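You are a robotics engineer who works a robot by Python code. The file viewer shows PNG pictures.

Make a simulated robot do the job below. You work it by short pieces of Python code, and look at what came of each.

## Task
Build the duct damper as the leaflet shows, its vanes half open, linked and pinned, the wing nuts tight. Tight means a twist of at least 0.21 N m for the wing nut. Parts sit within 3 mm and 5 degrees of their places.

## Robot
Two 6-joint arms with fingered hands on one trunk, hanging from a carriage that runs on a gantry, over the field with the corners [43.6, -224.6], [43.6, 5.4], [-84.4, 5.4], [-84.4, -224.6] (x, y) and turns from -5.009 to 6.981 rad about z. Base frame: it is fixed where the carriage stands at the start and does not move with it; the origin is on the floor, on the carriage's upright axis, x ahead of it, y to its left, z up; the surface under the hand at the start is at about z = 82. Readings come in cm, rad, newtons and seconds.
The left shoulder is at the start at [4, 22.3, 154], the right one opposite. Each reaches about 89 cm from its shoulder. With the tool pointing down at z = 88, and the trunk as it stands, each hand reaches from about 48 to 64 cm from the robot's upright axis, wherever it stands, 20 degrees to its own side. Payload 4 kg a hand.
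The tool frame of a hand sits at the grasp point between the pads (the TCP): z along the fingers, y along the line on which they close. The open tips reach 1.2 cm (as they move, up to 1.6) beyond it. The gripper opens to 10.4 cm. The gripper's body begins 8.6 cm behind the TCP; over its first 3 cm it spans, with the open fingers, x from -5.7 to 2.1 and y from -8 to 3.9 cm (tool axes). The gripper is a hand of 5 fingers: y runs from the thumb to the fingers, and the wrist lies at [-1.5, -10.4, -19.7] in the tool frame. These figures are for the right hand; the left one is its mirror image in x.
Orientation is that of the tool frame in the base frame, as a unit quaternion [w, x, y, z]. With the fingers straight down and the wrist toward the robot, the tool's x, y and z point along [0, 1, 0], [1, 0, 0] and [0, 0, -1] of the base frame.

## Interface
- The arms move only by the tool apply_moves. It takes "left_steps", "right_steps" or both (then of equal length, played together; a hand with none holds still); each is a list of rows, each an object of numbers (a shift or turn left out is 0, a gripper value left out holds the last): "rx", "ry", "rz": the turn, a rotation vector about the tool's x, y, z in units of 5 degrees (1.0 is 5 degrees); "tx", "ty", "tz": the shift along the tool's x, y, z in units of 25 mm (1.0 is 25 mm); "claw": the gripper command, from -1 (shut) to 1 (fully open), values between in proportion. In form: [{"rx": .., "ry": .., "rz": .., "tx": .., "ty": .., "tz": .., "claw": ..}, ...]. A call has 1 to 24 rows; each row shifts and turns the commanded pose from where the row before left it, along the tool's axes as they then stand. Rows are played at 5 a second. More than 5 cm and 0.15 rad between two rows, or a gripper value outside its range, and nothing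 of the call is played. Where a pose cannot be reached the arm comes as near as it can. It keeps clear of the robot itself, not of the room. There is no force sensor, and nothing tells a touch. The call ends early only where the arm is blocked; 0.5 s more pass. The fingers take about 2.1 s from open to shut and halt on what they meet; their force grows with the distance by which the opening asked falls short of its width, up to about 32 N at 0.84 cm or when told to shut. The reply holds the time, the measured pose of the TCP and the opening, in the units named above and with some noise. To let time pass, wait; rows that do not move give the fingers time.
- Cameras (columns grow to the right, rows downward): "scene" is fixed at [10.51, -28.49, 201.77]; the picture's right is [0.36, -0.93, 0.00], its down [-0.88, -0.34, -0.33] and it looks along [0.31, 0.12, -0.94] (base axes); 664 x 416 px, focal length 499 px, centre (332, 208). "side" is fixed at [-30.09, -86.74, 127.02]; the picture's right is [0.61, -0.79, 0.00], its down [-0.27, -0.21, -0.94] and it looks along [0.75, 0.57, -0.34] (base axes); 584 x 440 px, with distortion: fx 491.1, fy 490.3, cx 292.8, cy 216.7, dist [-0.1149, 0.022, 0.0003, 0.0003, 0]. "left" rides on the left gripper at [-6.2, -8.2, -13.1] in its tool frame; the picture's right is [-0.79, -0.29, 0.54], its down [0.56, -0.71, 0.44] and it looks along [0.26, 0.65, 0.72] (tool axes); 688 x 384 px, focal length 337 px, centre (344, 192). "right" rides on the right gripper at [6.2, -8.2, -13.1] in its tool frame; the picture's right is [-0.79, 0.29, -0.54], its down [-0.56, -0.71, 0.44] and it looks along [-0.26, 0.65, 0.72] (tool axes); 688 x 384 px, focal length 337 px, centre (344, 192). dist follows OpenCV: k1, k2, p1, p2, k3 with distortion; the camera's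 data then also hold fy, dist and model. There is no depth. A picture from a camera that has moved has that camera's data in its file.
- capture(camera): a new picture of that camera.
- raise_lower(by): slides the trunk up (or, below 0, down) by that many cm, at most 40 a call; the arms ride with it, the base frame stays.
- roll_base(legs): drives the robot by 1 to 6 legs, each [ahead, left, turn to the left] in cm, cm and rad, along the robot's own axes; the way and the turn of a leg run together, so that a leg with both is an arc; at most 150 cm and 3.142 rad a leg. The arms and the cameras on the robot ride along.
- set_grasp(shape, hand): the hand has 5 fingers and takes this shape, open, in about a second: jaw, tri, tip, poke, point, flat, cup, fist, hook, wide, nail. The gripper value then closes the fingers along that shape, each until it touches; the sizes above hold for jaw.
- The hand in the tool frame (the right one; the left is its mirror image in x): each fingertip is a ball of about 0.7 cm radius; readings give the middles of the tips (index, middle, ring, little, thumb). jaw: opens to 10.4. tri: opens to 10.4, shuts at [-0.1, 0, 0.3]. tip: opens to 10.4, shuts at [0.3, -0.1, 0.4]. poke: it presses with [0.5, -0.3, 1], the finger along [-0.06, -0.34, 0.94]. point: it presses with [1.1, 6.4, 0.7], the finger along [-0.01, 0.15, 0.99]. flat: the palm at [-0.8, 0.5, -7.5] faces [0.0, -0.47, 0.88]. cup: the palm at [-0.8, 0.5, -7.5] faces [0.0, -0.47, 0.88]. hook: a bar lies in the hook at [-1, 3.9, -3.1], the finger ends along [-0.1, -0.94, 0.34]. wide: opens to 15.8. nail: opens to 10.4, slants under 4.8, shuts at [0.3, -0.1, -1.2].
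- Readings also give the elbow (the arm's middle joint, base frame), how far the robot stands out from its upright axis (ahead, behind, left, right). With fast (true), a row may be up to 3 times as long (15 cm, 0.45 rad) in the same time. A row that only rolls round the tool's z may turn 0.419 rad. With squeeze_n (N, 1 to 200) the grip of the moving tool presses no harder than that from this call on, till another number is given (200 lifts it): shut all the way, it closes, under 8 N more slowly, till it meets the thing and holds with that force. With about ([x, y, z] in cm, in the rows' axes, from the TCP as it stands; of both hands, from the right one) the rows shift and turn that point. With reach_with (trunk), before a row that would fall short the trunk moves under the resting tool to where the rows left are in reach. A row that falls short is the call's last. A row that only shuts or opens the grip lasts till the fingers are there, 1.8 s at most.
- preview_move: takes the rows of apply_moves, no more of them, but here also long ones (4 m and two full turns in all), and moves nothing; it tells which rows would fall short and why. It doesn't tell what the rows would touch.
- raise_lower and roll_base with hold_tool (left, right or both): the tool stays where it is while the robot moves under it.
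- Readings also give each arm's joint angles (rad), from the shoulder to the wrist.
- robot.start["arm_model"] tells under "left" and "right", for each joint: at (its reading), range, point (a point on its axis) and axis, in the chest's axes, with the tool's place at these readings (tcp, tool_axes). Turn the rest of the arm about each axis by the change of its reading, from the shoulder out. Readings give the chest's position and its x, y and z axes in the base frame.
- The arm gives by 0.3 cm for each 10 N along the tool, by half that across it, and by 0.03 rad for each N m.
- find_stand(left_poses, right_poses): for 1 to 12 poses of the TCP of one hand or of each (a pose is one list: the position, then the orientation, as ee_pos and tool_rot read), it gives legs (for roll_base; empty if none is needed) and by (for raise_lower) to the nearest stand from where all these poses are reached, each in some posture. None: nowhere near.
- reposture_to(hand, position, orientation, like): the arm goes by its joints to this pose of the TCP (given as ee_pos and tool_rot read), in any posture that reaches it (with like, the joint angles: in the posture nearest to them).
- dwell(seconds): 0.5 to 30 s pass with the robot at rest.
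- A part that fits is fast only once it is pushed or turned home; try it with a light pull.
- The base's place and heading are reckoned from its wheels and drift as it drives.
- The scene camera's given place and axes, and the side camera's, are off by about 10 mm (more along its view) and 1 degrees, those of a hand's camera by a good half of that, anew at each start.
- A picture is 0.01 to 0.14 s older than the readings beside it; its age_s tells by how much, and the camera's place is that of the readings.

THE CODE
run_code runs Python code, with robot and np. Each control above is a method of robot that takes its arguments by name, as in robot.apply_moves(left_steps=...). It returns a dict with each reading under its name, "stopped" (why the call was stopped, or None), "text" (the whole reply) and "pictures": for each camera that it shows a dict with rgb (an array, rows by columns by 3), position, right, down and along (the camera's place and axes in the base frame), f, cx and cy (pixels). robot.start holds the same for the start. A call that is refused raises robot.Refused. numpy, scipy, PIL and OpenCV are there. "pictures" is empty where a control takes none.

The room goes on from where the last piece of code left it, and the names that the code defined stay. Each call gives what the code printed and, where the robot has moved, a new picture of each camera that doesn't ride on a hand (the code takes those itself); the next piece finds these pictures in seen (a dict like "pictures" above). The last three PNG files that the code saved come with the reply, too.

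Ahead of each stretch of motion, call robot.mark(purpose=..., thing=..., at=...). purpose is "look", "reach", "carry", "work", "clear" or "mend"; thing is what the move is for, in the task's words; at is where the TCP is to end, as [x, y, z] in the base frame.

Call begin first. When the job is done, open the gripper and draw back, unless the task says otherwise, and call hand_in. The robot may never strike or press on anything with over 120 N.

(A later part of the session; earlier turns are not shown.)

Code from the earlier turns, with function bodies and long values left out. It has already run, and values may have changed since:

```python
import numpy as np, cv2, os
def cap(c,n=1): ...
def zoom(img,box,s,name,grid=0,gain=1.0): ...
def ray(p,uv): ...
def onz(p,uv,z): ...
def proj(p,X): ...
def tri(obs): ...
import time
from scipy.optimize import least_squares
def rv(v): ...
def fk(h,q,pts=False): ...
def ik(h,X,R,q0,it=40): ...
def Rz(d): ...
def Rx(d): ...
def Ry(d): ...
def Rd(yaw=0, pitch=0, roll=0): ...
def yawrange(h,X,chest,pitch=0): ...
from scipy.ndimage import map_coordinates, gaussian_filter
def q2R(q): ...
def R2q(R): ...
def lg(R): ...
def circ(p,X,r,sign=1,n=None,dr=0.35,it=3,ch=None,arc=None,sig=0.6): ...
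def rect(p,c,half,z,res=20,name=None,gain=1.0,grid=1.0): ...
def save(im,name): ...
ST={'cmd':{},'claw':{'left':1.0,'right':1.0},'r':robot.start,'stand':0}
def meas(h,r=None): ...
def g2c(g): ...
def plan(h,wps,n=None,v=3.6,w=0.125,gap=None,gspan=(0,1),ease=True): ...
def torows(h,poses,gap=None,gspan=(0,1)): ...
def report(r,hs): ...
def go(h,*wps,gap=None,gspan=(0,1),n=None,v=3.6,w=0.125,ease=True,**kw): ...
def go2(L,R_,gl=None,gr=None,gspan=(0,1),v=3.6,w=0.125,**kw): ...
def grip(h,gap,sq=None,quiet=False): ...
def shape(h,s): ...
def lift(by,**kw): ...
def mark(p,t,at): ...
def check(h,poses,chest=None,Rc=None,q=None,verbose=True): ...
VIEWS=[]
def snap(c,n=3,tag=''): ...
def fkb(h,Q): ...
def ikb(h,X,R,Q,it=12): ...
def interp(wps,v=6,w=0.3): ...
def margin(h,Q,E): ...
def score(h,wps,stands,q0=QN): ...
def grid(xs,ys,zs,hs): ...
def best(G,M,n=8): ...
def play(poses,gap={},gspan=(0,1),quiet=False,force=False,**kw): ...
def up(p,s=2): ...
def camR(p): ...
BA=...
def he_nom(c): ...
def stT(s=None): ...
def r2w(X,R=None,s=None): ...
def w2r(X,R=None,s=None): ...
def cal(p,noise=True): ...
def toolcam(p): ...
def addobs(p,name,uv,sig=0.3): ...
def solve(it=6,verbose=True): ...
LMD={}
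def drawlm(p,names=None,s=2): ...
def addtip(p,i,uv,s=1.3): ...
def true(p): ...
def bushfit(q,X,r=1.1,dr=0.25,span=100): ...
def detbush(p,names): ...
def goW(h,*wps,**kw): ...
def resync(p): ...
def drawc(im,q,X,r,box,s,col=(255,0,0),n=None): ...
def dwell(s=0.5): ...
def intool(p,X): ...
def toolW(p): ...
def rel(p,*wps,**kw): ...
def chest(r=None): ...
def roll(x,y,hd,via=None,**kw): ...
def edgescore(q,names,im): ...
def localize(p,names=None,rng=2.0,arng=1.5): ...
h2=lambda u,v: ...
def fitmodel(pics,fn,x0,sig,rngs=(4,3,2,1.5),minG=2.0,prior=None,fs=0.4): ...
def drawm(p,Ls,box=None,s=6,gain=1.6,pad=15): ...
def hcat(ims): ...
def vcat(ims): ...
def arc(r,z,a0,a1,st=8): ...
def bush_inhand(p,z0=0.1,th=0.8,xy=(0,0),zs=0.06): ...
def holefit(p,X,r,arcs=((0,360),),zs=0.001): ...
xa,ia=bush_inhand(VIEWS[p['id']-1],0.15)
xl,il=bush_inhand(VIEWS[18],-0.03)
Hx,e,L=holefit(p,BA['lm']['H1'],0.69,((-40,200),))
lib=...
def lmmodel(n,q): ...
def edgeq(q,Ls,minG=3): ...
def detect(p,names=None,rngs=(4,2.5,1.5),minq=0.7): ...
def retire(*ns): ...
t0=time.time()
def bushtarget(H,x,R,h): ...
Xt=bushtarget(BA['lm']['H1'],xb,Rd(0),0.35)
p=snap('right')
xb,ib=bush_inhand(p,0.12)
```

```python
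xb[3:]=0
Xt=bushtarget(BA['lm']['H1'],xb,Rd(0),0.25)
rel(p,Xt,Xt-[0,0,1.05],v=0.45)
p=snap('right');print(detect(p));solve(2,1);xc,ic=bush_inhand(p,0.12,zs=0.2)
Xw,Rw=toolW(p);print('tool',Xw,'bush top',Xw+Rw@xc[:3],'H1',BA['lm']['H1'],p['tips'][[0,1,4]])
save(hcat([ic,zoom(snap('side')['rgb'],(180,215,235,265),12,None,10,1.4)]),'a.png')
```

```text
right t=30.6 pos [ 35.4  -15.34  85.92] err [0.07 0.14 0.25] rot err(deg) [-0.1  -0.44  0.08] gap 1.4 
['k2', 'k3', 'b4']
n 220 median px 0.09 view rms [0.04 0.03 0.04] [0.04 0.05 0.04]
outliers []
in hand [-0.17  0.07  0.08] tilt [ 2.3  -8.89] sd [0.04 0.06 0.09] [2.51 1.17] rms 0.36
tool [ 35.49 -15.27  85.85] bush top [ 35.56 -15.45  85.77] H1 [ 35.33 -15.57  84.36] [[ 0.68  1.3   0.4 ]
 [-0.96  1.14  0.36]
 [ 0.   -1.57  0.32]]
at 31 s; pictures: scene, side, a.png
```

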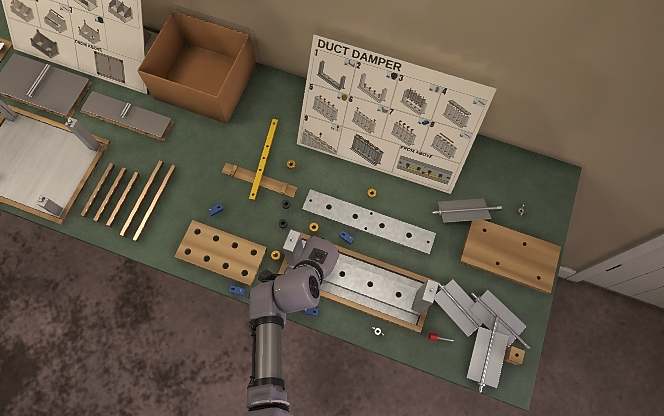

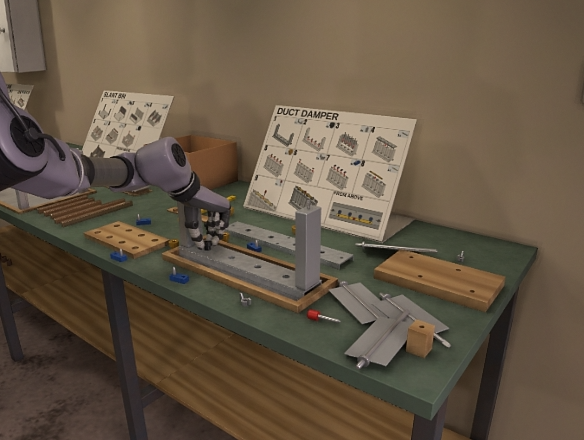

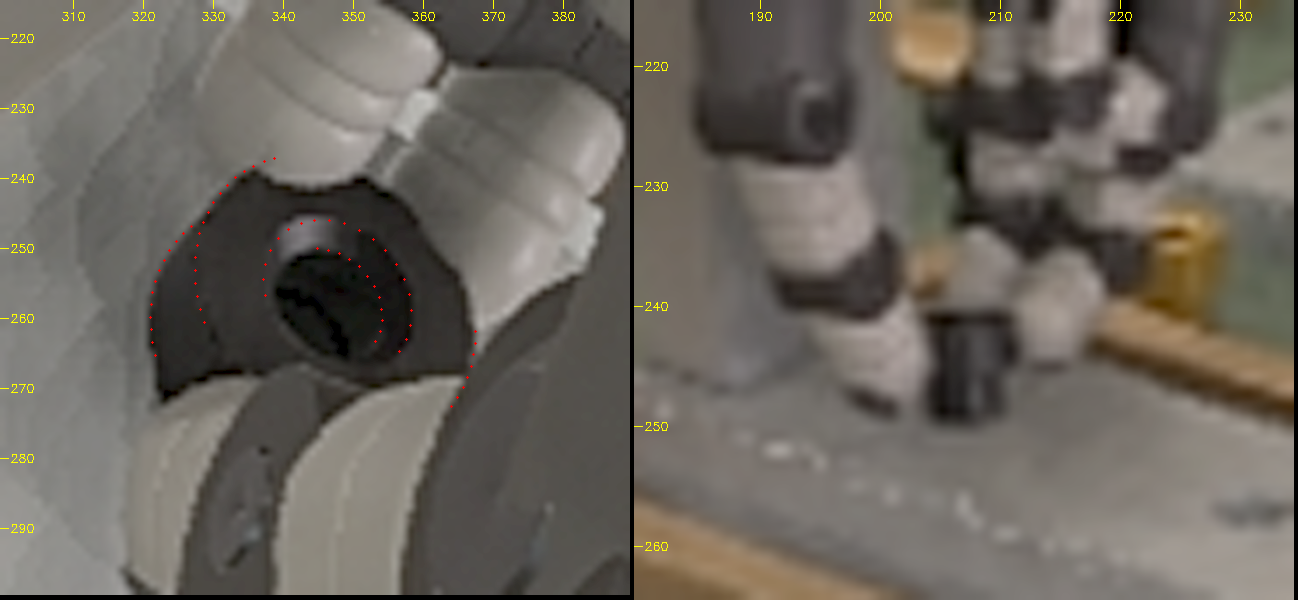

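```python
mark('work','black bush',Xt-[0,0,1.05])
X,R=ST['cmd']['right']
go('right',X+[-0.22,-0.22,0],n=2)
p=snap('right');print(detect(p));solve(2,1);xc,ic=bush_inhand(p,0.08,zs=0.15)
Xw,Rw=toolW(p);print('tool',Xw,'bush top',Xw+Rw@xc[:3],'H1',BA['lm']['H1'],p['tips'][[0,1,4]])
save(hcat([ic,zoom(snap('side')['rgb'],(180,215,235,265),12,None,10,1.4)]),'a.png')
```

```text
right t=31.1 pos [ 35.38 -15.47  85.98] err [0.27 0.23 0.31] rot err(deg) [-0.02 -0.52  0.08] gap 1.39 
['k2', 'k3', 'b4']
n 223 median px 0.09 view rms [0.04 0.03 0.04] [0.04 0.05 0.04]
outliers []
in hand [-0.18  0.13  0.05] tilt [ 5.28 -5.25] sd [0.04 0.06 0.09] [1.86 1.13] rms 0.35
tool [ 35.43 -15.41  85.87] bush top [ 35.56 -15.58  85.82] H1 [ 35.32 -15.57  84.37] [[ 0.68  1.3   0.4 ]
 [-0.98  1.28  0.47]
 [ 0.   -1.57  0.32]]
at 31 s; pictures: scene, side, a.png
```

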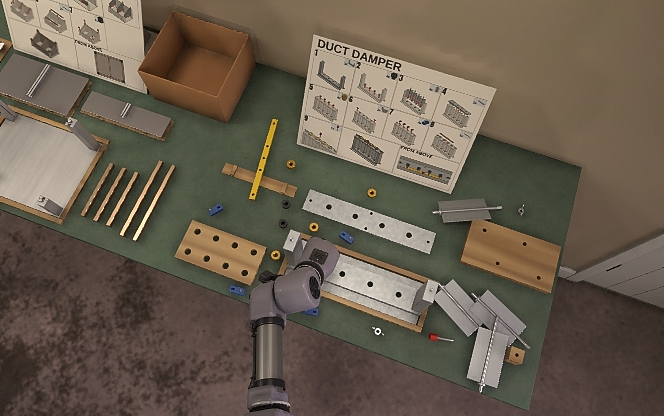

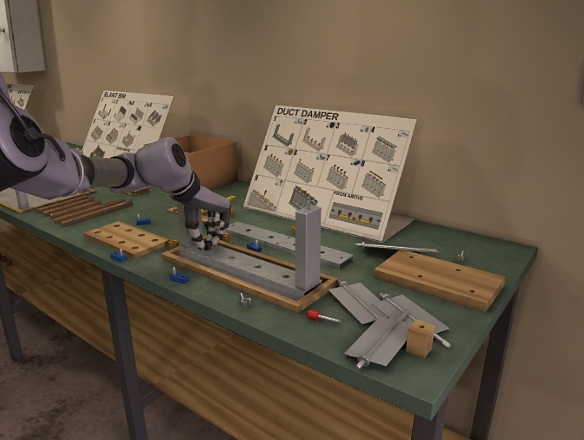

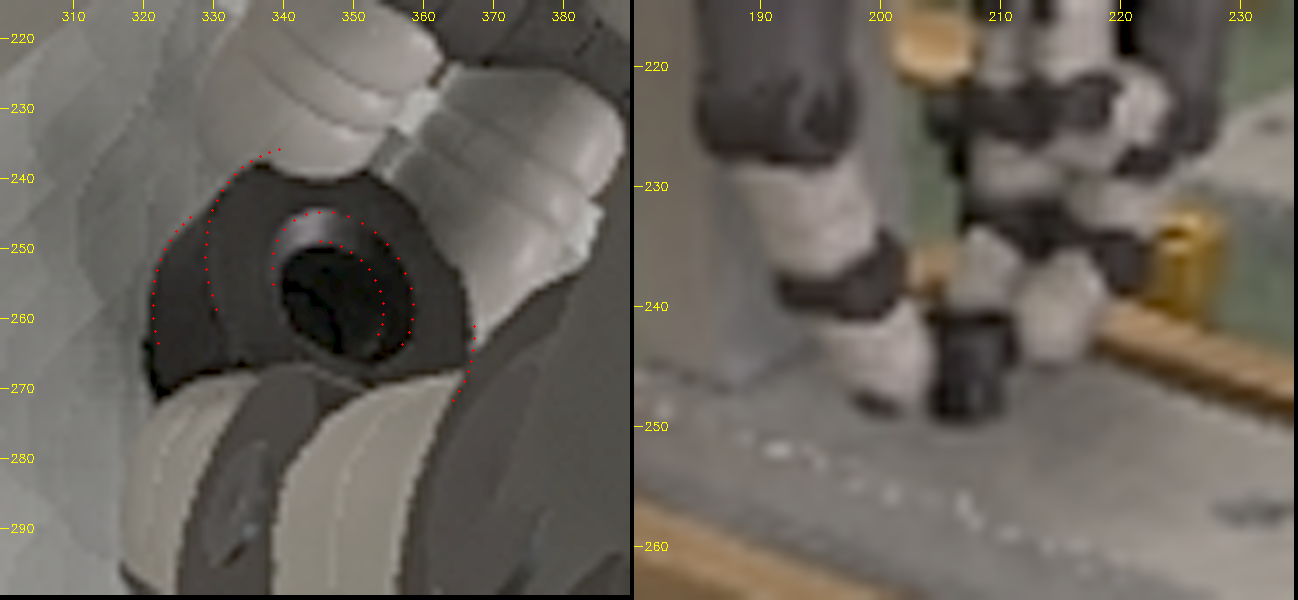

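```python
X,R=ST['cmd']['right']
go('right',X+[-0.4,-0.05,0],n=2)
def bushstate(h,Hn,z0=0.08):
    p=snap(h);print(detect(p));solve(2,0);xc,ic=bush_inhand(p,z0,zs=0.15)
    Xw,Rw=toolW(p);print('tool',Xw,'bush top - hole',Xw+Rw@xc[:3]-BA['lm'][Hn],p['tips'][[0,1,4]].tolist())
    s=snap('side');u,v=proj(cal(s),BA['lm'][Hn]).astype(int)
    save(hcat([ic,zoom(s['rgb'],(u-25,v-32,u+25,v+18),12,None,10,1.4)]),'a.png');return p
p=bushstate('right','H1')
```

```text
right t=31.8 pos [ 35.22 -15.55  85.92] err [0.51 0.2  0.25] rot err(deg) [-0.02 -0.85  0.08] gap 1.39 
['k2', 'k3', 'b4']
in hand [-0.18  0.19  0.03] tilt [ 3.93 -1.38] sd [0.04 0.06 0.08] [1.89 1.06] rms 0.32
tool [ 35.24 -15.53  85.99] bush top - hole [ 0.11 -0.14  1.59] [[0.63, 1.5, 0.39], [-0.98, 1.28, 0.47], [-0.03, -1.44, 0.26]]
at 32 s; pictures: scene, side, a.png
```

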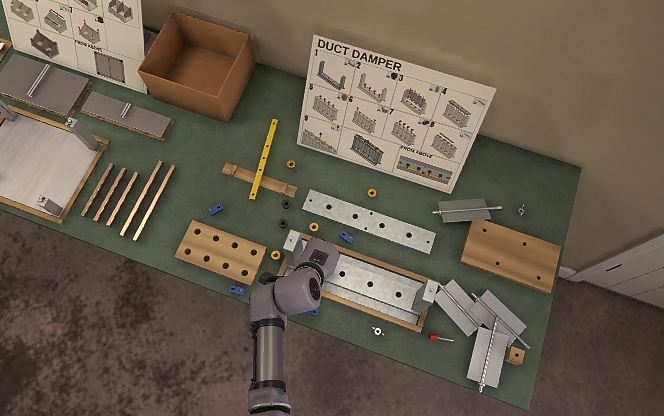

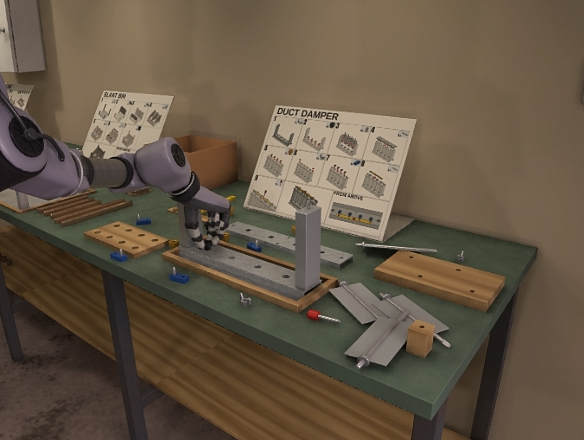

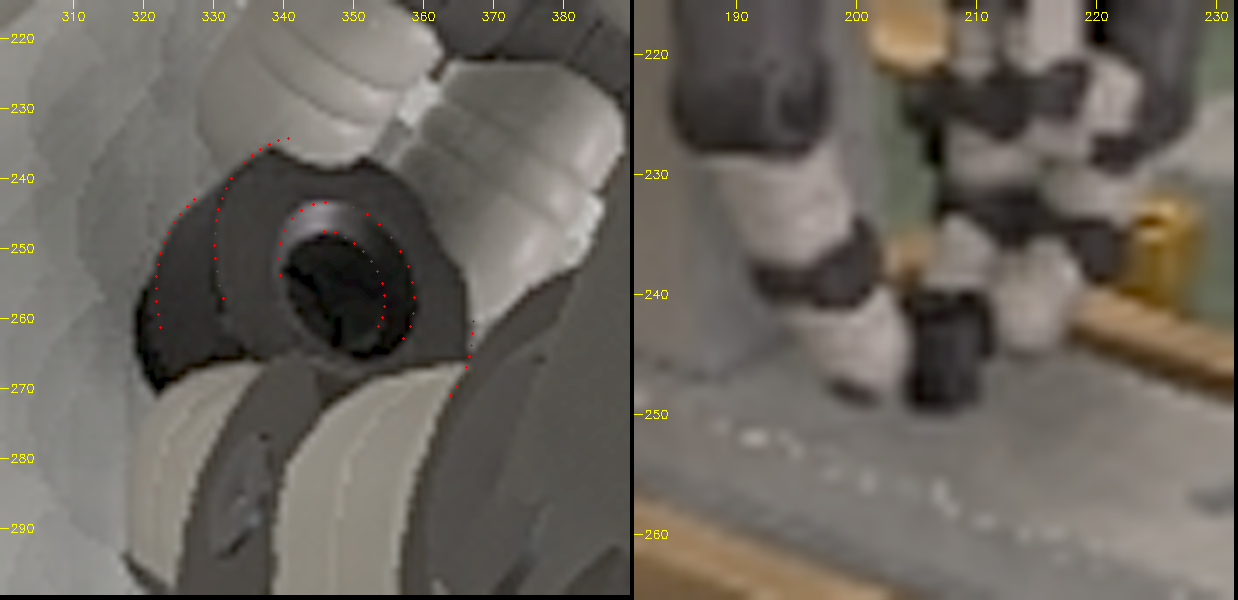

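```python
ims=[]
for v in [VIEWS[23],VIEWS[24],p]:
    q=cal(v);H=BA['lm']['H1']+[0,0,.1]
    im=zoom(v['rgb'],(308,235,350,282),14,None,10,2.6);drawc(im,q,H,0.7,(308,235),14);ims.append(im)
    print(v['id'],toolW(v)[0],BA['view'][v['id']][:3])
save(hcat(ims),'a.png')
```

```text
23 [ 35.28 -15.34  86.52] [-0.01  0.03  0.01]
24 [ 35.48 -15.27  85.86] [-0.09  0.02 -0.04]
28 [ 35.24 -15.53  85.99] [ 0.06 -0.02 -0.01]
at 32 s; pictures: a.png
```

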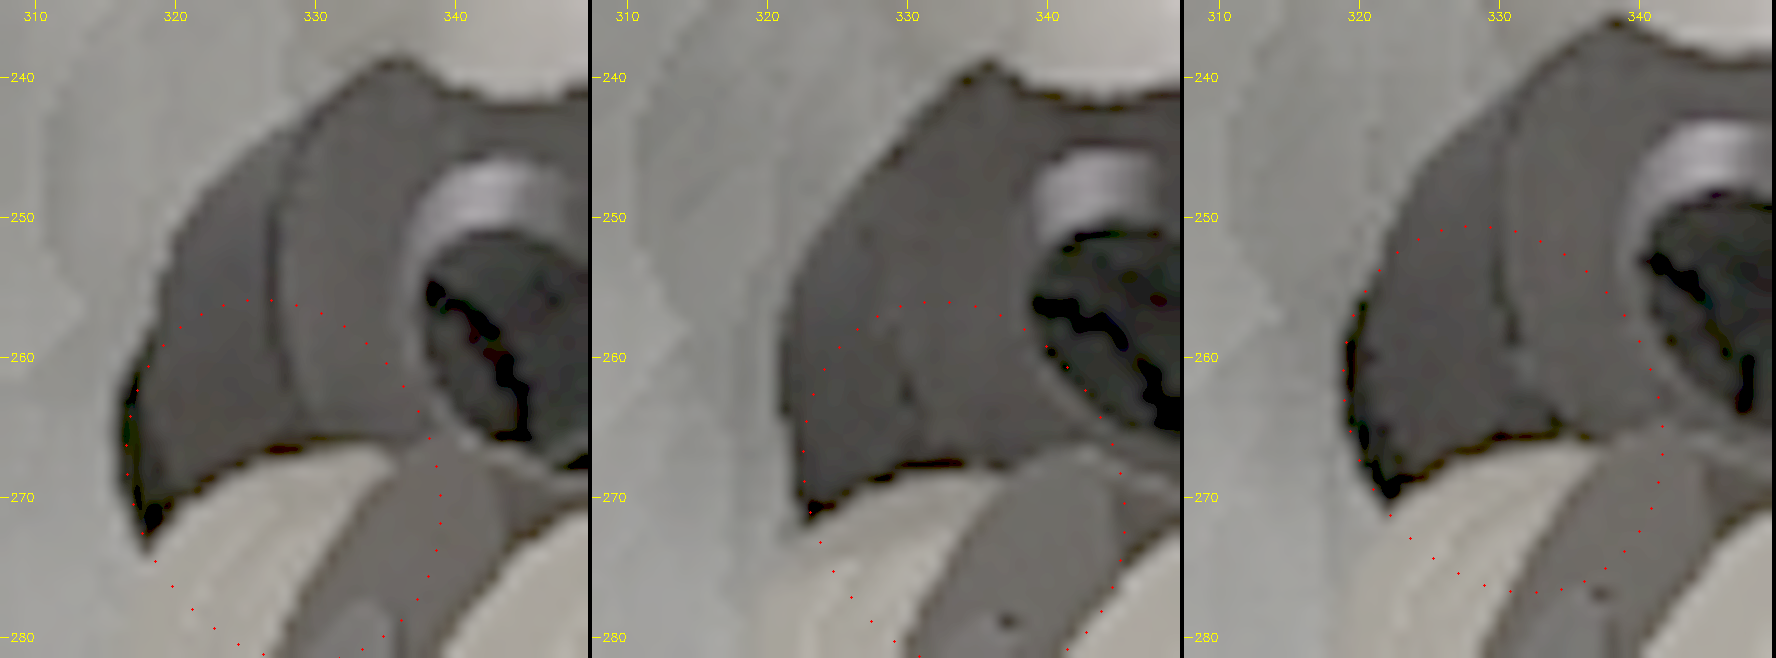

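```python
def cylsil(q,A,B,r,n=10,t0=0,t1=1):
    A=np.array(A,float);B=np.array(B,float);d=(B-A)/np.linalg.norm(B-A);v=(A+B)/2-q['position'];v-=d*(v@d);D=np.linalg.norm(v);v/=D;s=np.cross(d,v)
    t=np.linspace(t0,t1,n)[:,None];c=r/D
    return [A+(B-A)*t+r*(sg*np.sqrt(1-c*c)*s-c*v) for sg in(1,-1)]
def bushgeo(name,vs,x0):
    qs=[cal(VIEWS[i]) for i in vs];X=BA['lm'][name]
    def fn(x,k):
        q=qs[k];C=X+x[:3];v=C-q['position'];a=np.degrees(np.arctan2(v[1],v[0]));r,th,rb,Ht=x[3:]
        return [arc(r,0,a-90,a+90,8)+C,arc(r,0,a+100,a+260,10)+C,arc(r,-th,a+95,a+130,5)+C,arc(r,-th,a+230,a+265,5)+C,arc(rb,-Ht,a+110,a+250,7)+C]+cylsil(q,C,C-[0,0,th],r,5,.15,.85)
    x,sd,e=fitmodel(qs,fn,[0,0,0]+x0,[.2,.2,.1,.1,.2,.15,.3],minG=1.2);print(name,x,sd,e)
    return [drawm(q,fn(x,k),s=10,gain=1.8,pad=8) for k,q in enumerate(qs)]
a=bushgeo('k3',[20,22,28],[1.1,.8,.65,1.7]);b=bushgeo('b4',[20,22,28],[1.1,1.2,.65,2.0]);c=bushgeo('b1',[10,15,16],[1.1,1.2,.65,2.0])
s=snap('side',8);q=cal(s);H=BA['lm']['H1']+[0,0,.1];box=(195,232,220,256);im=zoom(s['rgb'],box,24,None,5,1.8);drawc(im,q,H,0.7,box,24);drawc(im,q,H+[.11,-.14,1.49],1.1,box,24,(0,255,0));drawc(im,q,H+[.11,-.14,.69],1.1,box,24,(0,0,255))
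save(vcat([hcat(a),hcat(c)]),'a.png');save(im,'b.png')
```

```text
k3 [ 0.01  0.   -0.01  1.09  0.79  0.65  1.67] [0.02 0.01 0.02 0.   0.02 0.02 0.03] 0.19131857616010395
b4 [-0.   -0.   -0.01  1.09  1.03  1.08  1.07] [0.01 0.   0.02 0.   0.03 0.01 0.03] 0.2490158996311475
b1 [ 0.    0.01 -0.01  1.1   0.96  0.5   1.98] [0.02 0.02 0.03 0.   0.02 0.03 0.03] 0.31696506851577694
at 32 s; pictures: a.png, b.png
```

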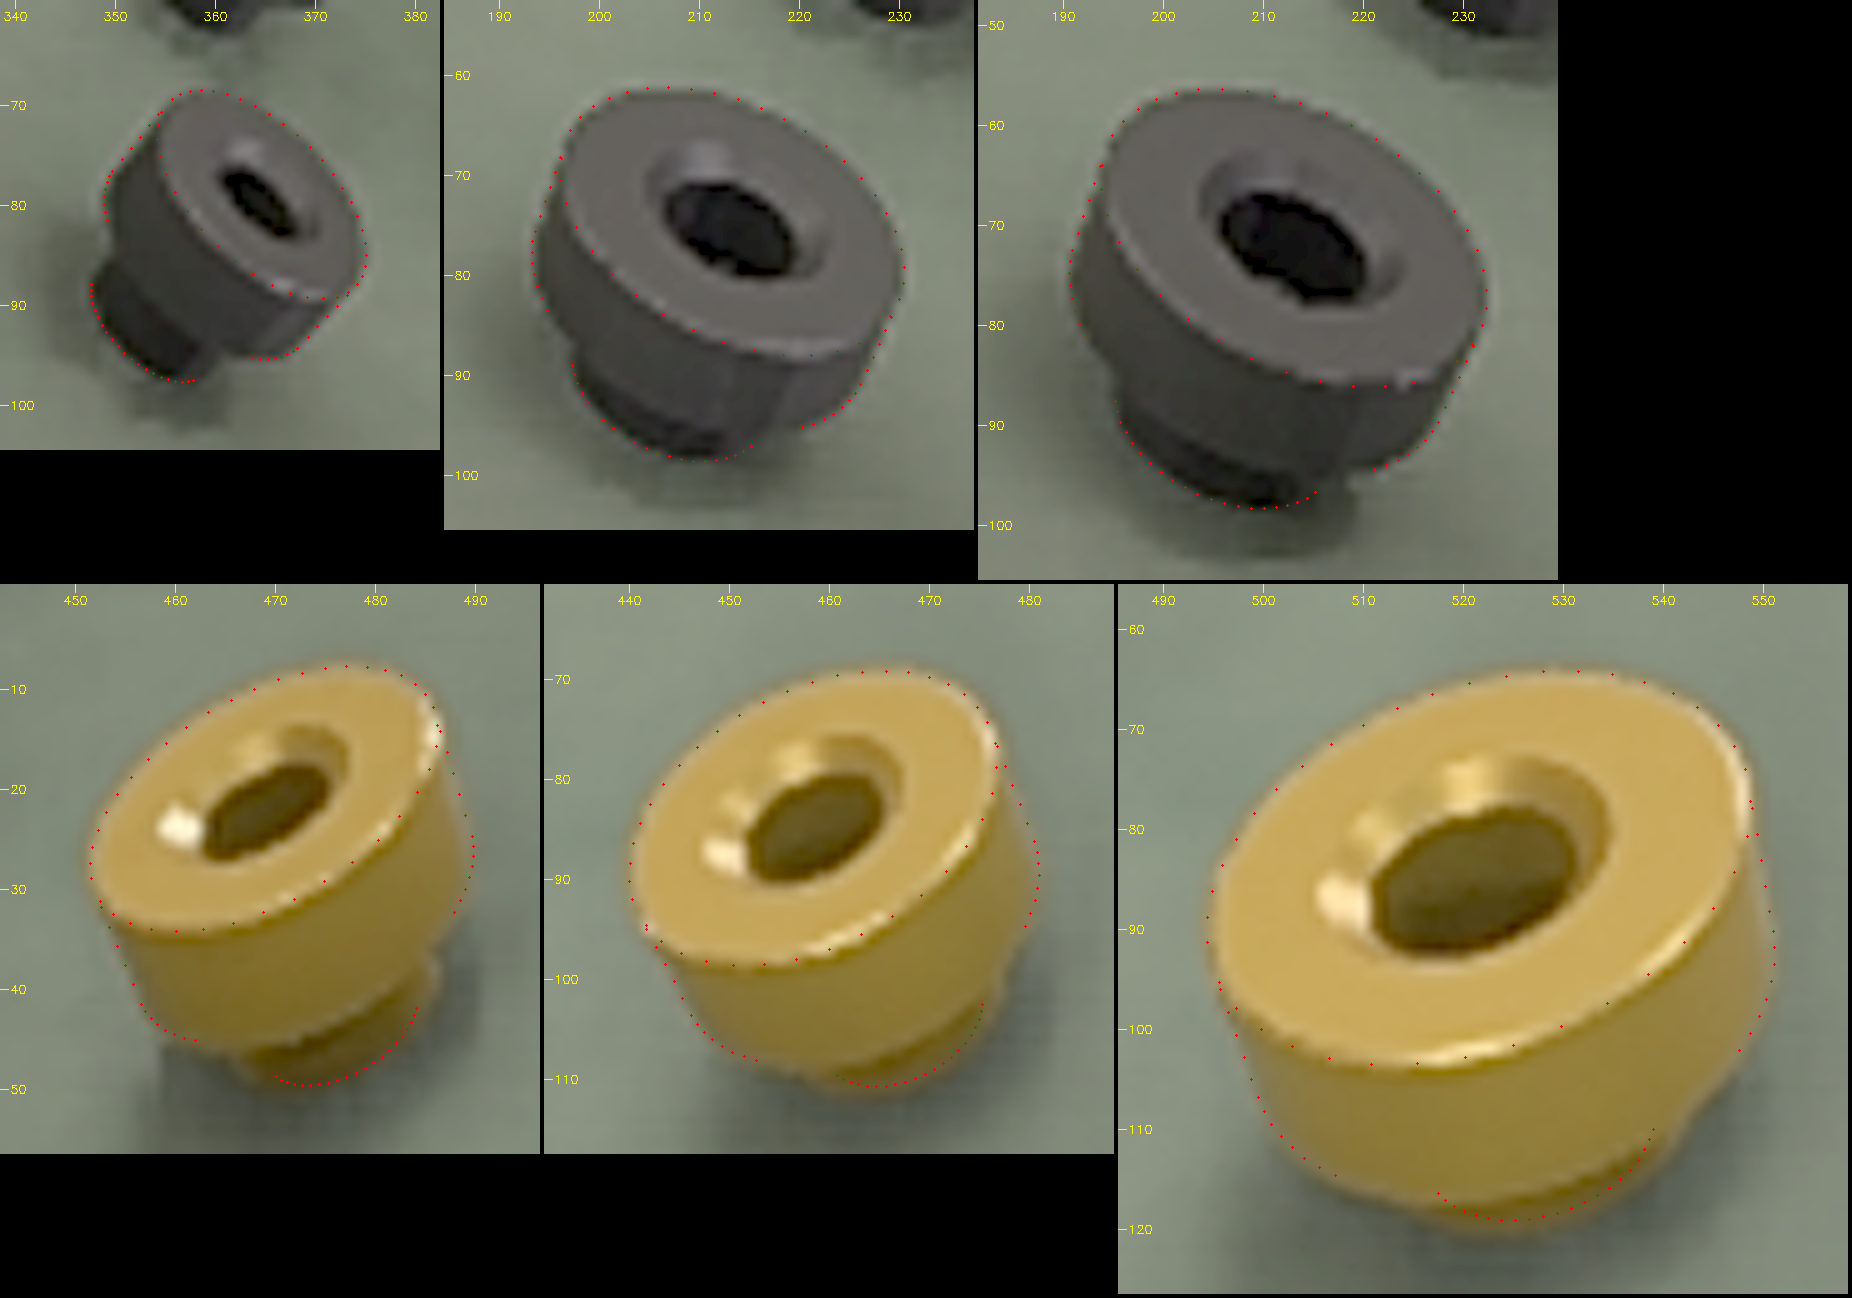

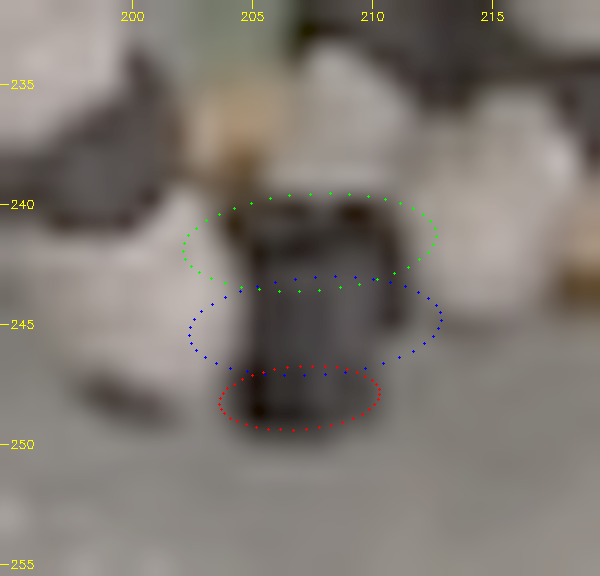

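```python
lib=open('lib9.py').read().replace("else 1.2)","else 1.0)");open('lib9.py','w').write(lib);exec(lib)
for v in VIEWS:
    if v['cam'] in('left','right') and v['id']>=20: detect(v)
solve(3,1)
for v in VIEWS:
    if v['cam'] in('left','right') and any(k[0]==v['id'] for k in BA['obs']):
        Xw,Rw=w2r(*toolW(v),s=v['stand']);Xc,Rc=v['cmd']
        print(v['id'],v['cam'],v['t'],'cmd',Xc,'fit-cmd',Xw-Xc,np.degrees(lg(Rw@Rc.T)),'read-fit',v['tcp']-Xw,'cam-fit',true(v)[0]-Xw,sum(k[0]==v['id'] for k in BA['obs']))
print(ST['r']['text'])
```

```text
n 228 median px 0.09 view rms [0.05 0.03 0.04] [0.04 0.05 0.04]
outliers []
2 right 0.0 cmd [ 37.4  -35.89 120.59] fit-cmd [ 0.12  0.01 -0.03] [ 0.07 -0.11 -0.04] read-fit [-0.12 -0.01  0.03] cam-fit [ 0.03  0.05 -0.02] 20
3 right 3.3 cmd [ 24.  -9. 104.] fit-cmd [  8.51 -20.59  12.34] [ 0.11 -0.14  0.11] read-fit [ 0.07 -0.03 -0.05] cam-fit [-0.    0.04 -0.06] 24
5 right 7.0 cmd [ 40.  -33.5 117. ] fit-cmd [0.03 0.11 0.04] [ 0.   -0.04  0.02] read-fit [ 0.1  -0.1   0.02] cam-fit [-0.01  0.03 -0.05] 11
6 left 8.9 cmd [ 52.5  19.5 103. ] fit-cmd [ 0.03 -0.3   0.06] [0.11 0.34 0.08] read-fit [-0.01  0.07  0.  ] cam-fit [-0.06 -0.05 -0.01] 11
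7 left 10.4 cmd [52.5 19.5 95. ] fit-cmd [ 0.09 -0.3   0.15] [-0.    0.27  0.2 ] read-fit [ 0.   -0.03 -0.07] cam-fit [-0.1   0.   -0.04] 10
8 right 10.4 cmd [ 40.  -33.5 109. ] fit-cmd [ 0.08 -0.04  0.22] [ 0.16 -0.05  0.01] read-fit [-0.06  0.02 -0.07] cam-fit [-0.02 -0.05 -0.06] 10
10 left 11.8 cmd [54.34 16.91 86.2 ] fit-cmd [ 0.06 -0.14 -0.12] [ 0.06 -0.03 -0.26] read-fit [0.08 0.08 0.14] cam-fit [ 0.06  0.05 -0.02] 6
15 left 13.5 cmd [58.91 12.28 86.25] fit-cmd [-0.1  -0.12  0.03] [-0.05 -0.04  0.  ] read-fit [ 0.02 -0.08 -0.  ] cam-fit [ 0.01 -0.08  0.1 ] 5
16 left 15.2 cmd [60.16 11.03 83.88] fit-cmd [ 0.08 -0.    0.03] [-0.24 -0.31 -0.28] read-fit [ 0.   -0.06 -0.12] cam-fit [ 0.05  0.02 -0.05] 5
19 right 21.2 cmd [ 23.48  -5.03 109.22] fit-cmd [-0.1  -0.01 -0.27] [ 0.01 -0.11 -0.13] read-fit [-0.04  0.    0.07] cam-fit [-0.07  0.02 -0.01] 24
20 right 23.4 cmd [25.03 -7.28 86.41] fit-cmd [-0.09 -0.07 -0.34] [ 0.09 -0.03  0.09] read-fit [-0.04 -0.12 -0.13] cam-fit [0.02 0.06 0.03] 10
21 right 26.1 cmd [25.05 -7.26 84.34] fit-cmd [-0.14 -0.02 -0.29] [ 0.08 -0.05  0.09] read-fit [0.07 0.15 0.03] cam-fit [-0.03  0.04  0.02] 5
22 right 28.0 cmd [ 33.39 -15.89  88.23] fit-cmd [-0.06 -0.08 -0.16] [-0.05 -0.07 -0.17] read-fit [ 0.01  0.02 -0.05] cam-fit [-0.05 -0.05  0.05] 4
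23 right 29.3 cmd [ 35.32 -15.38  86.75] fit-cmd [-0.12 -0.04 -0.21] [-0.12 -0.23 -0.04] read-fit [0.05 0.05 0.05] cam-fit [ 0.03 -0.03 -0.03] 3
24 right 30.6 cmd [ 35.33 -15.48  85.67] fit-cmd [0.1  0.14 0.18] [-0.03 -0.39  0.08] read-fit [-0.04  0.    0.06] cam-fit [ 0.1  -0.03  0.06] 3
26 right 31.1 cmd [ 35.11 -15.7   85.67] fit-cmd [0.27 0.23 0.19] [ 0.1  -0.52  0.1 ] read-fit [-0.    0.    0.11] cam-fit [ 0.09 -0.04  0.07] 3
28 right 31.8 cmd [ 34.71 -15.75  85.67] fit-cmd [0.48 0.16 0.31] [-0.03 -0.72  0.12] read-fit [ 0.03  0.04 -0.07] cam-fit [-0.05  0.02  0.01] 3
clock: 31.8
left_ee_pos: [3.85, 51.3, 105.11]
left_tool_rot: [0.002, 0.577, 0.817, 0.002]
left_finger_gap: 1.35
left_shape: tri
left_fingertips: [[-0.71, 1.38, 0.44], [0.99, 1.13, 0.47], [2.71, -0.43, -6.6], [4.25, -0.68, -6.98], [0.06, -1.68, 0.32]]
left_joint angles: [0.15, -0.005, 0.0, 1.943, 0.103, -1.452, -0.157]
left_elbow: [-28.52, 29.37, 112.4]
right_ee_pos: [35.22, -15.55, 85.92]
right_tool_rot: [0.005, 0.706, 0.708, 0.005]
right_finger_gap: 1.39
right_shape: tri
right_fingertips: [[0.63, 1.5, 0.39], [-0.98, 1.28, 0.47], [-2.7, -0.43, -6.56], [-4.23, -0.75, -6.99], [-0.03, -1.44, 0.26]]
right_joint angles: [-0.037, 0.375, 0.0, 1.328, 0.003, -0.733, 0.635]
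right_elbow: [-5.62, -23.07, 113.72]
right joints allow a turn about the tool's z of: [1.92, -1.745]
trunk travel left (down, up): [-63.3, 16.7]
robot x, y, heading: [-28.1, 4.01, 0.522]
stands out: [56.4, 9.4, 32.2, 55.1]
chest position: [-27.9, 4.23, 146.08]
chest axes: [[0.8682, 0.4963, 0.0012], [-0.4963, 0.8682, -0.0005], [-0.0013, -0.0001, 1.0]]
at 32 s; pictures: none, as the robot has not moved
```

```python
mark('mend','black bush',(35.35,-15.35,85.8))
X,R=ST['cmd']['right']
go('right',np.array([35.25,-15.55,86.55]),np.array([35.35,-15.33,86.55]),np.array([35.35,-15.33,85.9]),v=0.35)
p=bushstate('right','H1')
```

```text
right t=33.6 pos [ 35.33 -15.3   85.99] err [-0.02  0.03  0.09] rot err(deg) [-0.26 -0.28  0.08] gap 1.36 
['k2', 'k3', 'b4']
in hand [ 0.06 -0.32  0.15] tilt [-6.38  9.02] sd [0.05 0.08 0.11] [2.91 1.24] rms 0.47
tool [ 35.41 -15.29  85.96] bush top - hole [-0.23  0.33  1.44] [[0.65, 1.31, 0.38], [-0.98, 1.28, 0.47], [-0.01, -1.63, 0.24]]
at 34 s; pictures: scene, side, a.png
```

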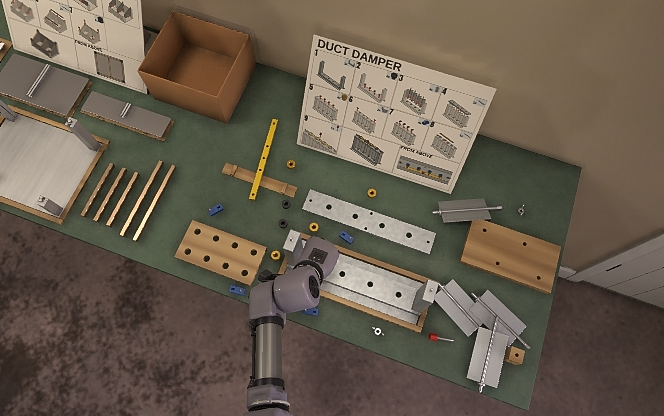

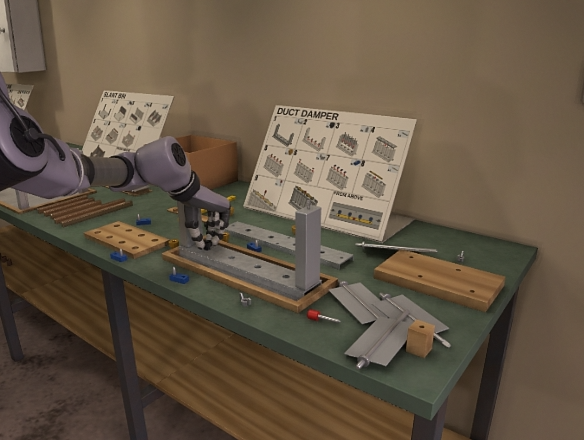

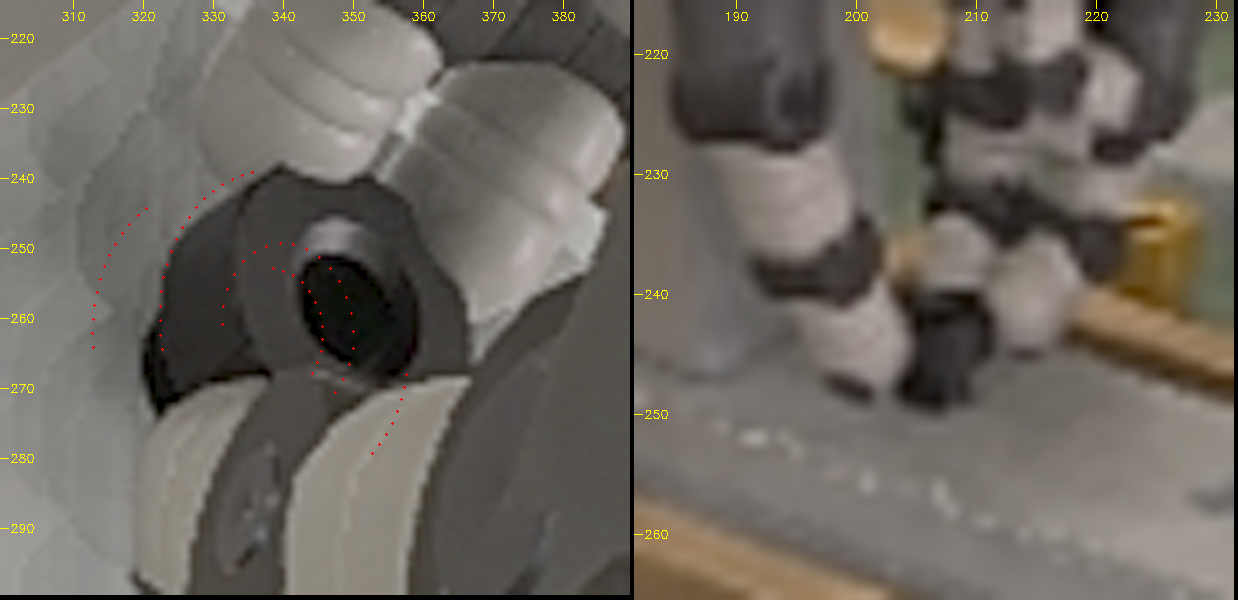

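```python
xc,ic=bush_inhand(p,0.1,xy=(-0.35,0),zs=0.15)
grip('right',2.35)
p=snap('right');print(detect(p));solve(2,0)
Xw,Rw=toolW(p);print(Xw)
q=cal(p);H=BA['lm']['H1']+[0,0,.1];box=(300,215,390,300);im=zoom(p['rgb'],box,7,None,10,1.8);drawc(im,q,H+[0,0,.8],1.1,box,7);drawc(im,q,H+[0,0,.8],.58,box,7)
s=snap('side',6);u,v=proj(cal(s),BA['lm']['H1']).astype(int)
save(hcat([ic,im,zoom(s['rgb'],(u-20,v-32,u+20,v+18),12,None,10,1.4)]),'a.png')
```

```text
in hand [-0.33  0.14  0.07] tilt [5.29 4.57] sd [0.05 0.07 0.1 ] [1.67 1.02] rms 0.36
right t=35.1 pos [ 35.24 -15.25  85.64] err [-0.11  0.08 -0.26] rot err(deg) [-0.18 -0.2  -0.  ] gap 2.33 
tips [[0.71, 1.89, 0.42], [-0.99, 1.9, 0.38], [-2.53, -0.7, -5.9], [-4.17, -1.0, -6.36], [0.02, -1.93, 0.24]]
['k2', 'k3', 'b4']
[ 35.28 -15.21  85.59]
at 35 s; pictures: scene, side, a.png
```

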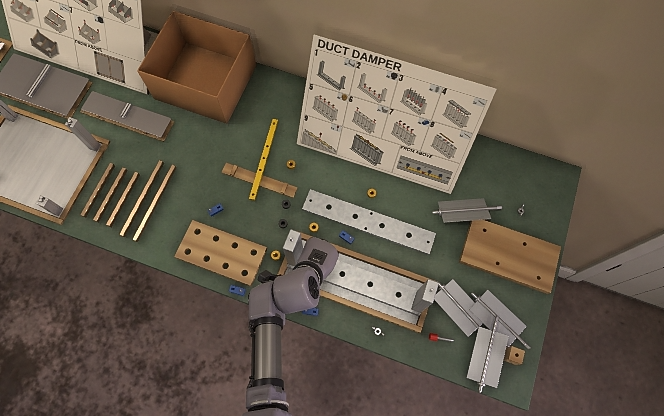

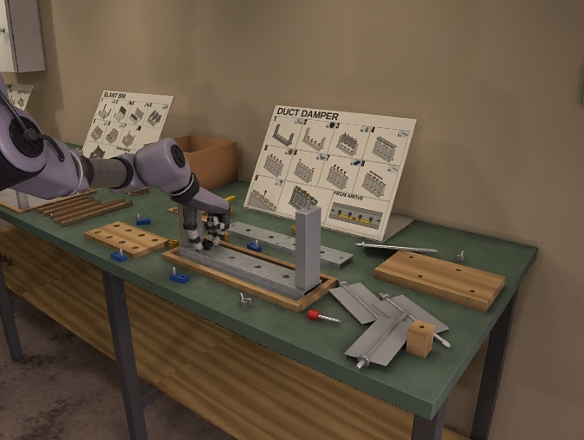

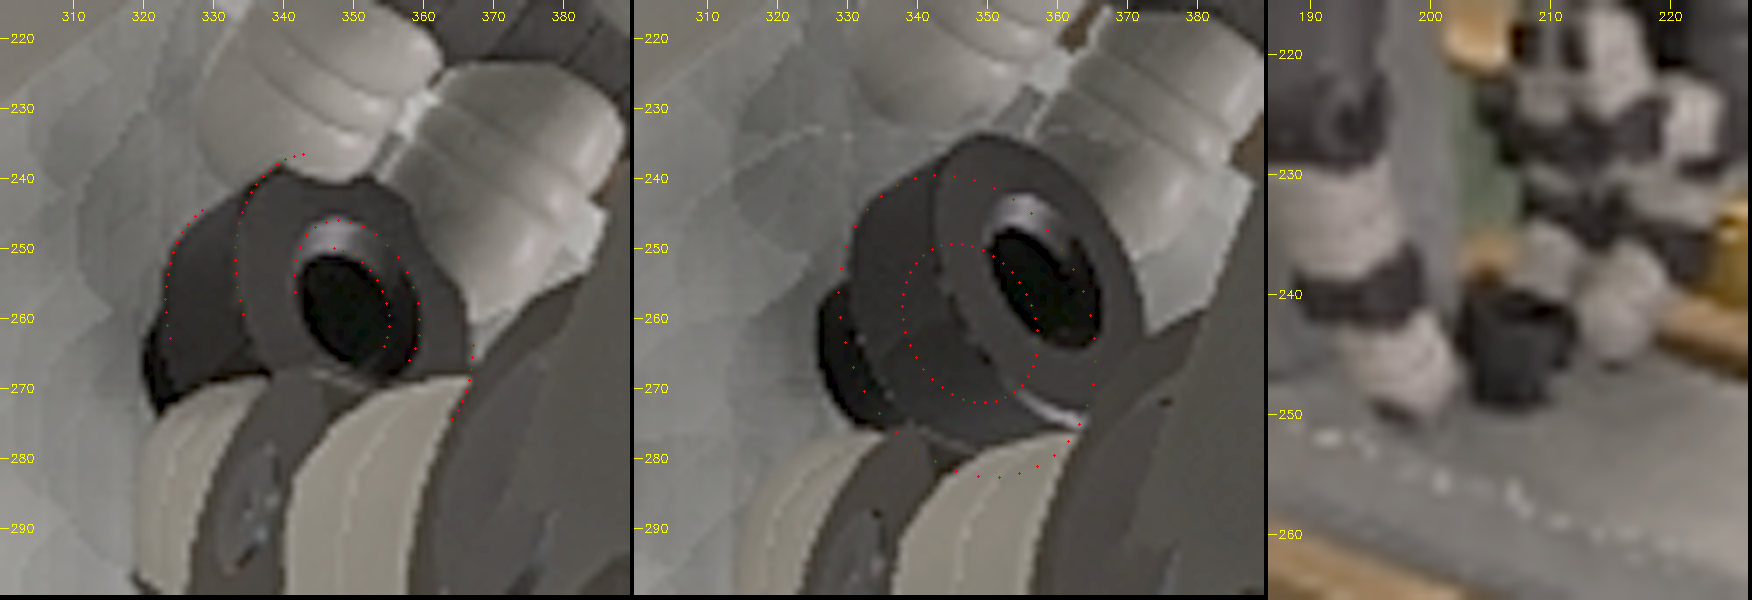

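```python
def tiltR(a,b): return rv([a,b,0])
def bushmodel(q,C,Rb,th=0.8,Ht=1.7,rb=0.66,body=True):
    v=Rb.T@(C-q['position']);a=np.degrees(np.arctan2(v[1],v[0]))
    L=[arc(1.1,0,0,354,6),arc(1.1,-th,a+95,a+(135 if body else 180),5),arc(1.1,-th,a+(225 if body else 181),a+265,5),arc(0.58,0,0,345,15),arc(0.425,-0.155,a-70,a+70,14)]
    if body: L.append(arc(rb,-Ht,a+130,a+230,10))
    return [l@Rb.T+C for l in L]+cylsil(q,C,C-Rb[:,2]*th,1.1,5,.15,.85)
q=cal(p);C0=onz(q,(357,255),85.85);print(C0-H)
fn=lambda x,k:bushmodel(q,x[:3],tiltR(*x[3:]))
x,sd,e=fitmodel([q],fn,np.r_[C0,0.2,0.15],[.3,.3,.3,.2,.2],minG=1.0,rngs=(4,3,3,2,1.5));print(x[:3]-H,np.degrees(x[3:]),sd,e)
Rb=tiltR(*x[3:]);print('bottom centre',x[:3]-Rb[:,2]*1.75-H)
qs=cal(s)
save(hcat([drawm(q,fn(x,0),s=11,gain=2.2),drawm(qs,bushmodel(qs,x[:3],Rb)[:3]+[arc(.7,0,0,350,20)+H],s=24,gain=2,pad=7)]),'a.png')
```

```text
[ 0.19 -0.11  1.38]
[ 0.28 -0.13  1.43] [ 7.67 13.32] [0.04 0.03 0.06 0.01 0.01] 0.3235320655552644
bottom centre [-0.13  0.1  -0.26]
at 35 s; pictures: a.png
```

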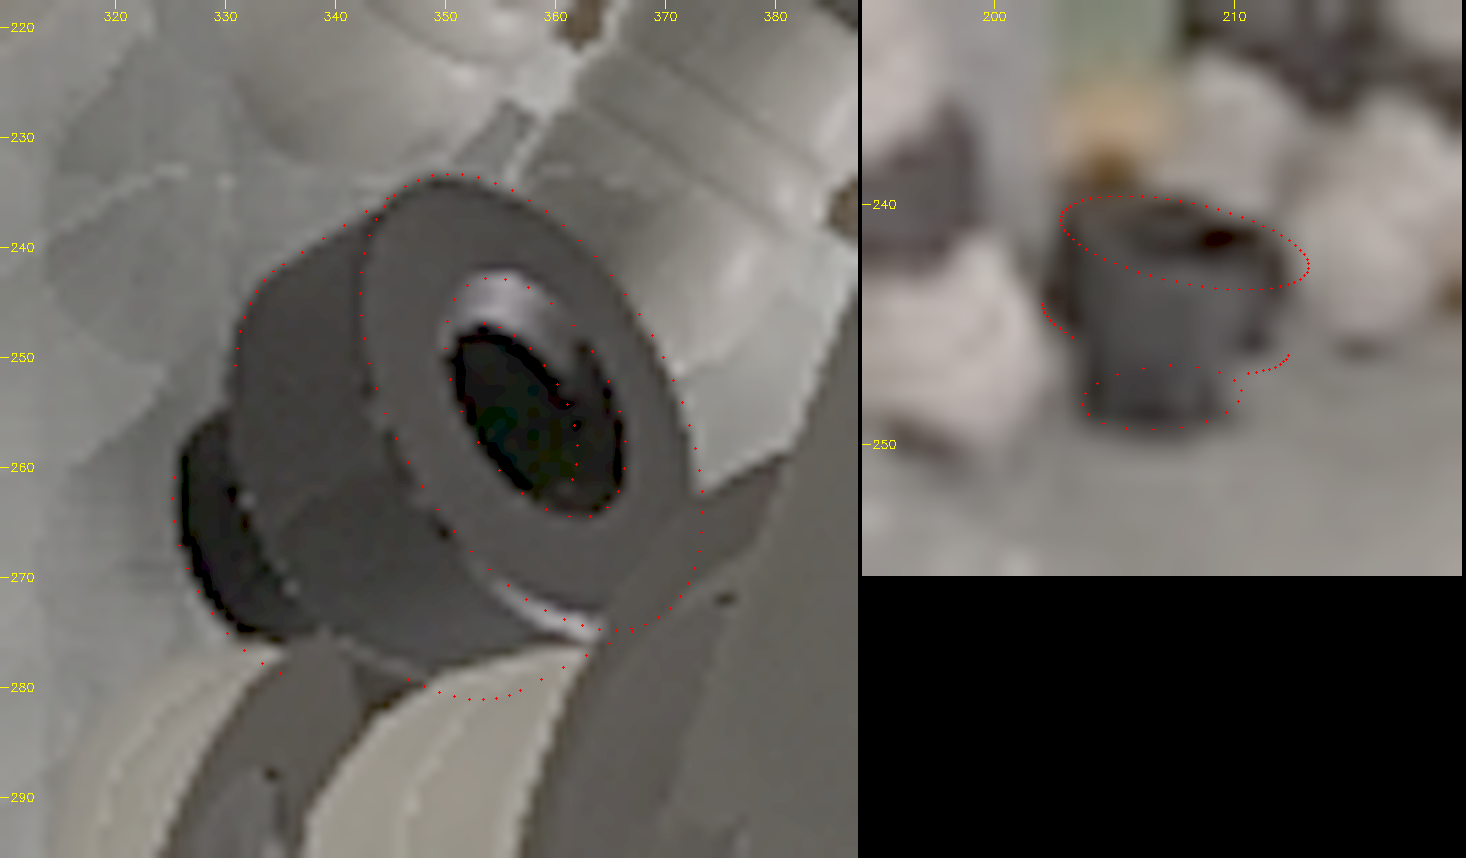

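```python
X,R=ST['cmd']['right']
go('right',np.array([35.42,-15.52,86.25]),n=2)
grip('right',0,30)
def bushstate(h,Hn,x0=(-0.1,0,0.08,0,0)):
    p=snap(h);print(detect(p));solve(2,0)
    best_=None
    for dx in (0,-0.2,0.2):
        xc,ic,e=bush_inhand2(p,np.array(x0)+[dx,0,0,0,0])
        if best_ is None or e>best_[2]: best_=(xc,ic,e)
    xc,ic,e=best_
    Xw,Rw=toolW(p);top=Xw+Rw@xc[:3]-BA['lm'][Hn]-[0,0,.1];ax=Rw@rv([xc[3],xc[4],0])@[0,0,1]
    print('in hand',xc[:3],np.degrees(xc[3:]),'q %.2f'%e,'| tool',Xw,'top-hole',top,'bottom-hole',top+1.8*ax,p['tips'][[0,1,4]].tolist())
    s=snap('side');u,v=proj(cal(s),BA['lm'][Hn]).astype(int)
    save(hcat([ic,zoom(s['rgb'],(u-25,v-32,u+25,v+18),12,None,10,1.4)]),'a.png');p['bush']=xc;return p
def bush_inhand2(p,x0,th=0.8,zs=0.12,ts=0.08):
    tc=toolcam(p);m=np.array([1 if p['cam']=='right' else -1,1,1])
    base=[arc(1.1,0,-25,40,5),arc(1.1,0,160,185,5),arc(1.1,th,-30,25,5),arc(0.58,0,-30,200,12),arc(0.425,0.155,60,200,12)]
    fn=lambda x,k:[(L*m)@rv([x[3],x[4],0]).T+x[:3] for L in base]
    x,sd,e=fitmodel([tc],fn,x0,[0.3,0.3,zs,ts,ts],minG=1.0)
    return x,drawm(tc,fn(x,0),(300,215,390,300),7,1.8),edgeq(tc,fn(x,0),2)
p=bushstate('right','H1')
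```

```text
right t=35.9 pos [ 35.28 -15.4   86.18] err [-0.14  0.12 -0.07] rot err(deg) [-0.18 -0.2  -0.  ] gap 2.32 
right t=37.2 pos [ 35.27 -15.37  86.16] err [-0.15  0.15 -0.09] rot err(deg) [-0.18 -0.2  -0.  ] gap 1.19 
tips [[0.62, 1.29, 0.43], [-0.94, 1.36, 0.47], [-2.6, -0.65, -6.09], [-4.17, -1.06, -6.68], [-0.05, -1.38, 0.22]]
['k2', 'k3', 'b4']
in hand [-0.23  0.22  0.05] [7.8  3.48] q 0.70 | tool [ 35.27 -15.46  86.03] top-hole [ 0.16 -0.12  1.52] bottom-hole [-0.08 -0.01 -0.26] [[0.62, 1.29, 0.43], [-0.94, 1.36, 0.47], [-0.05, -1.38, 0.22]]
at 37 s; pictures: scene, side, a.png
```

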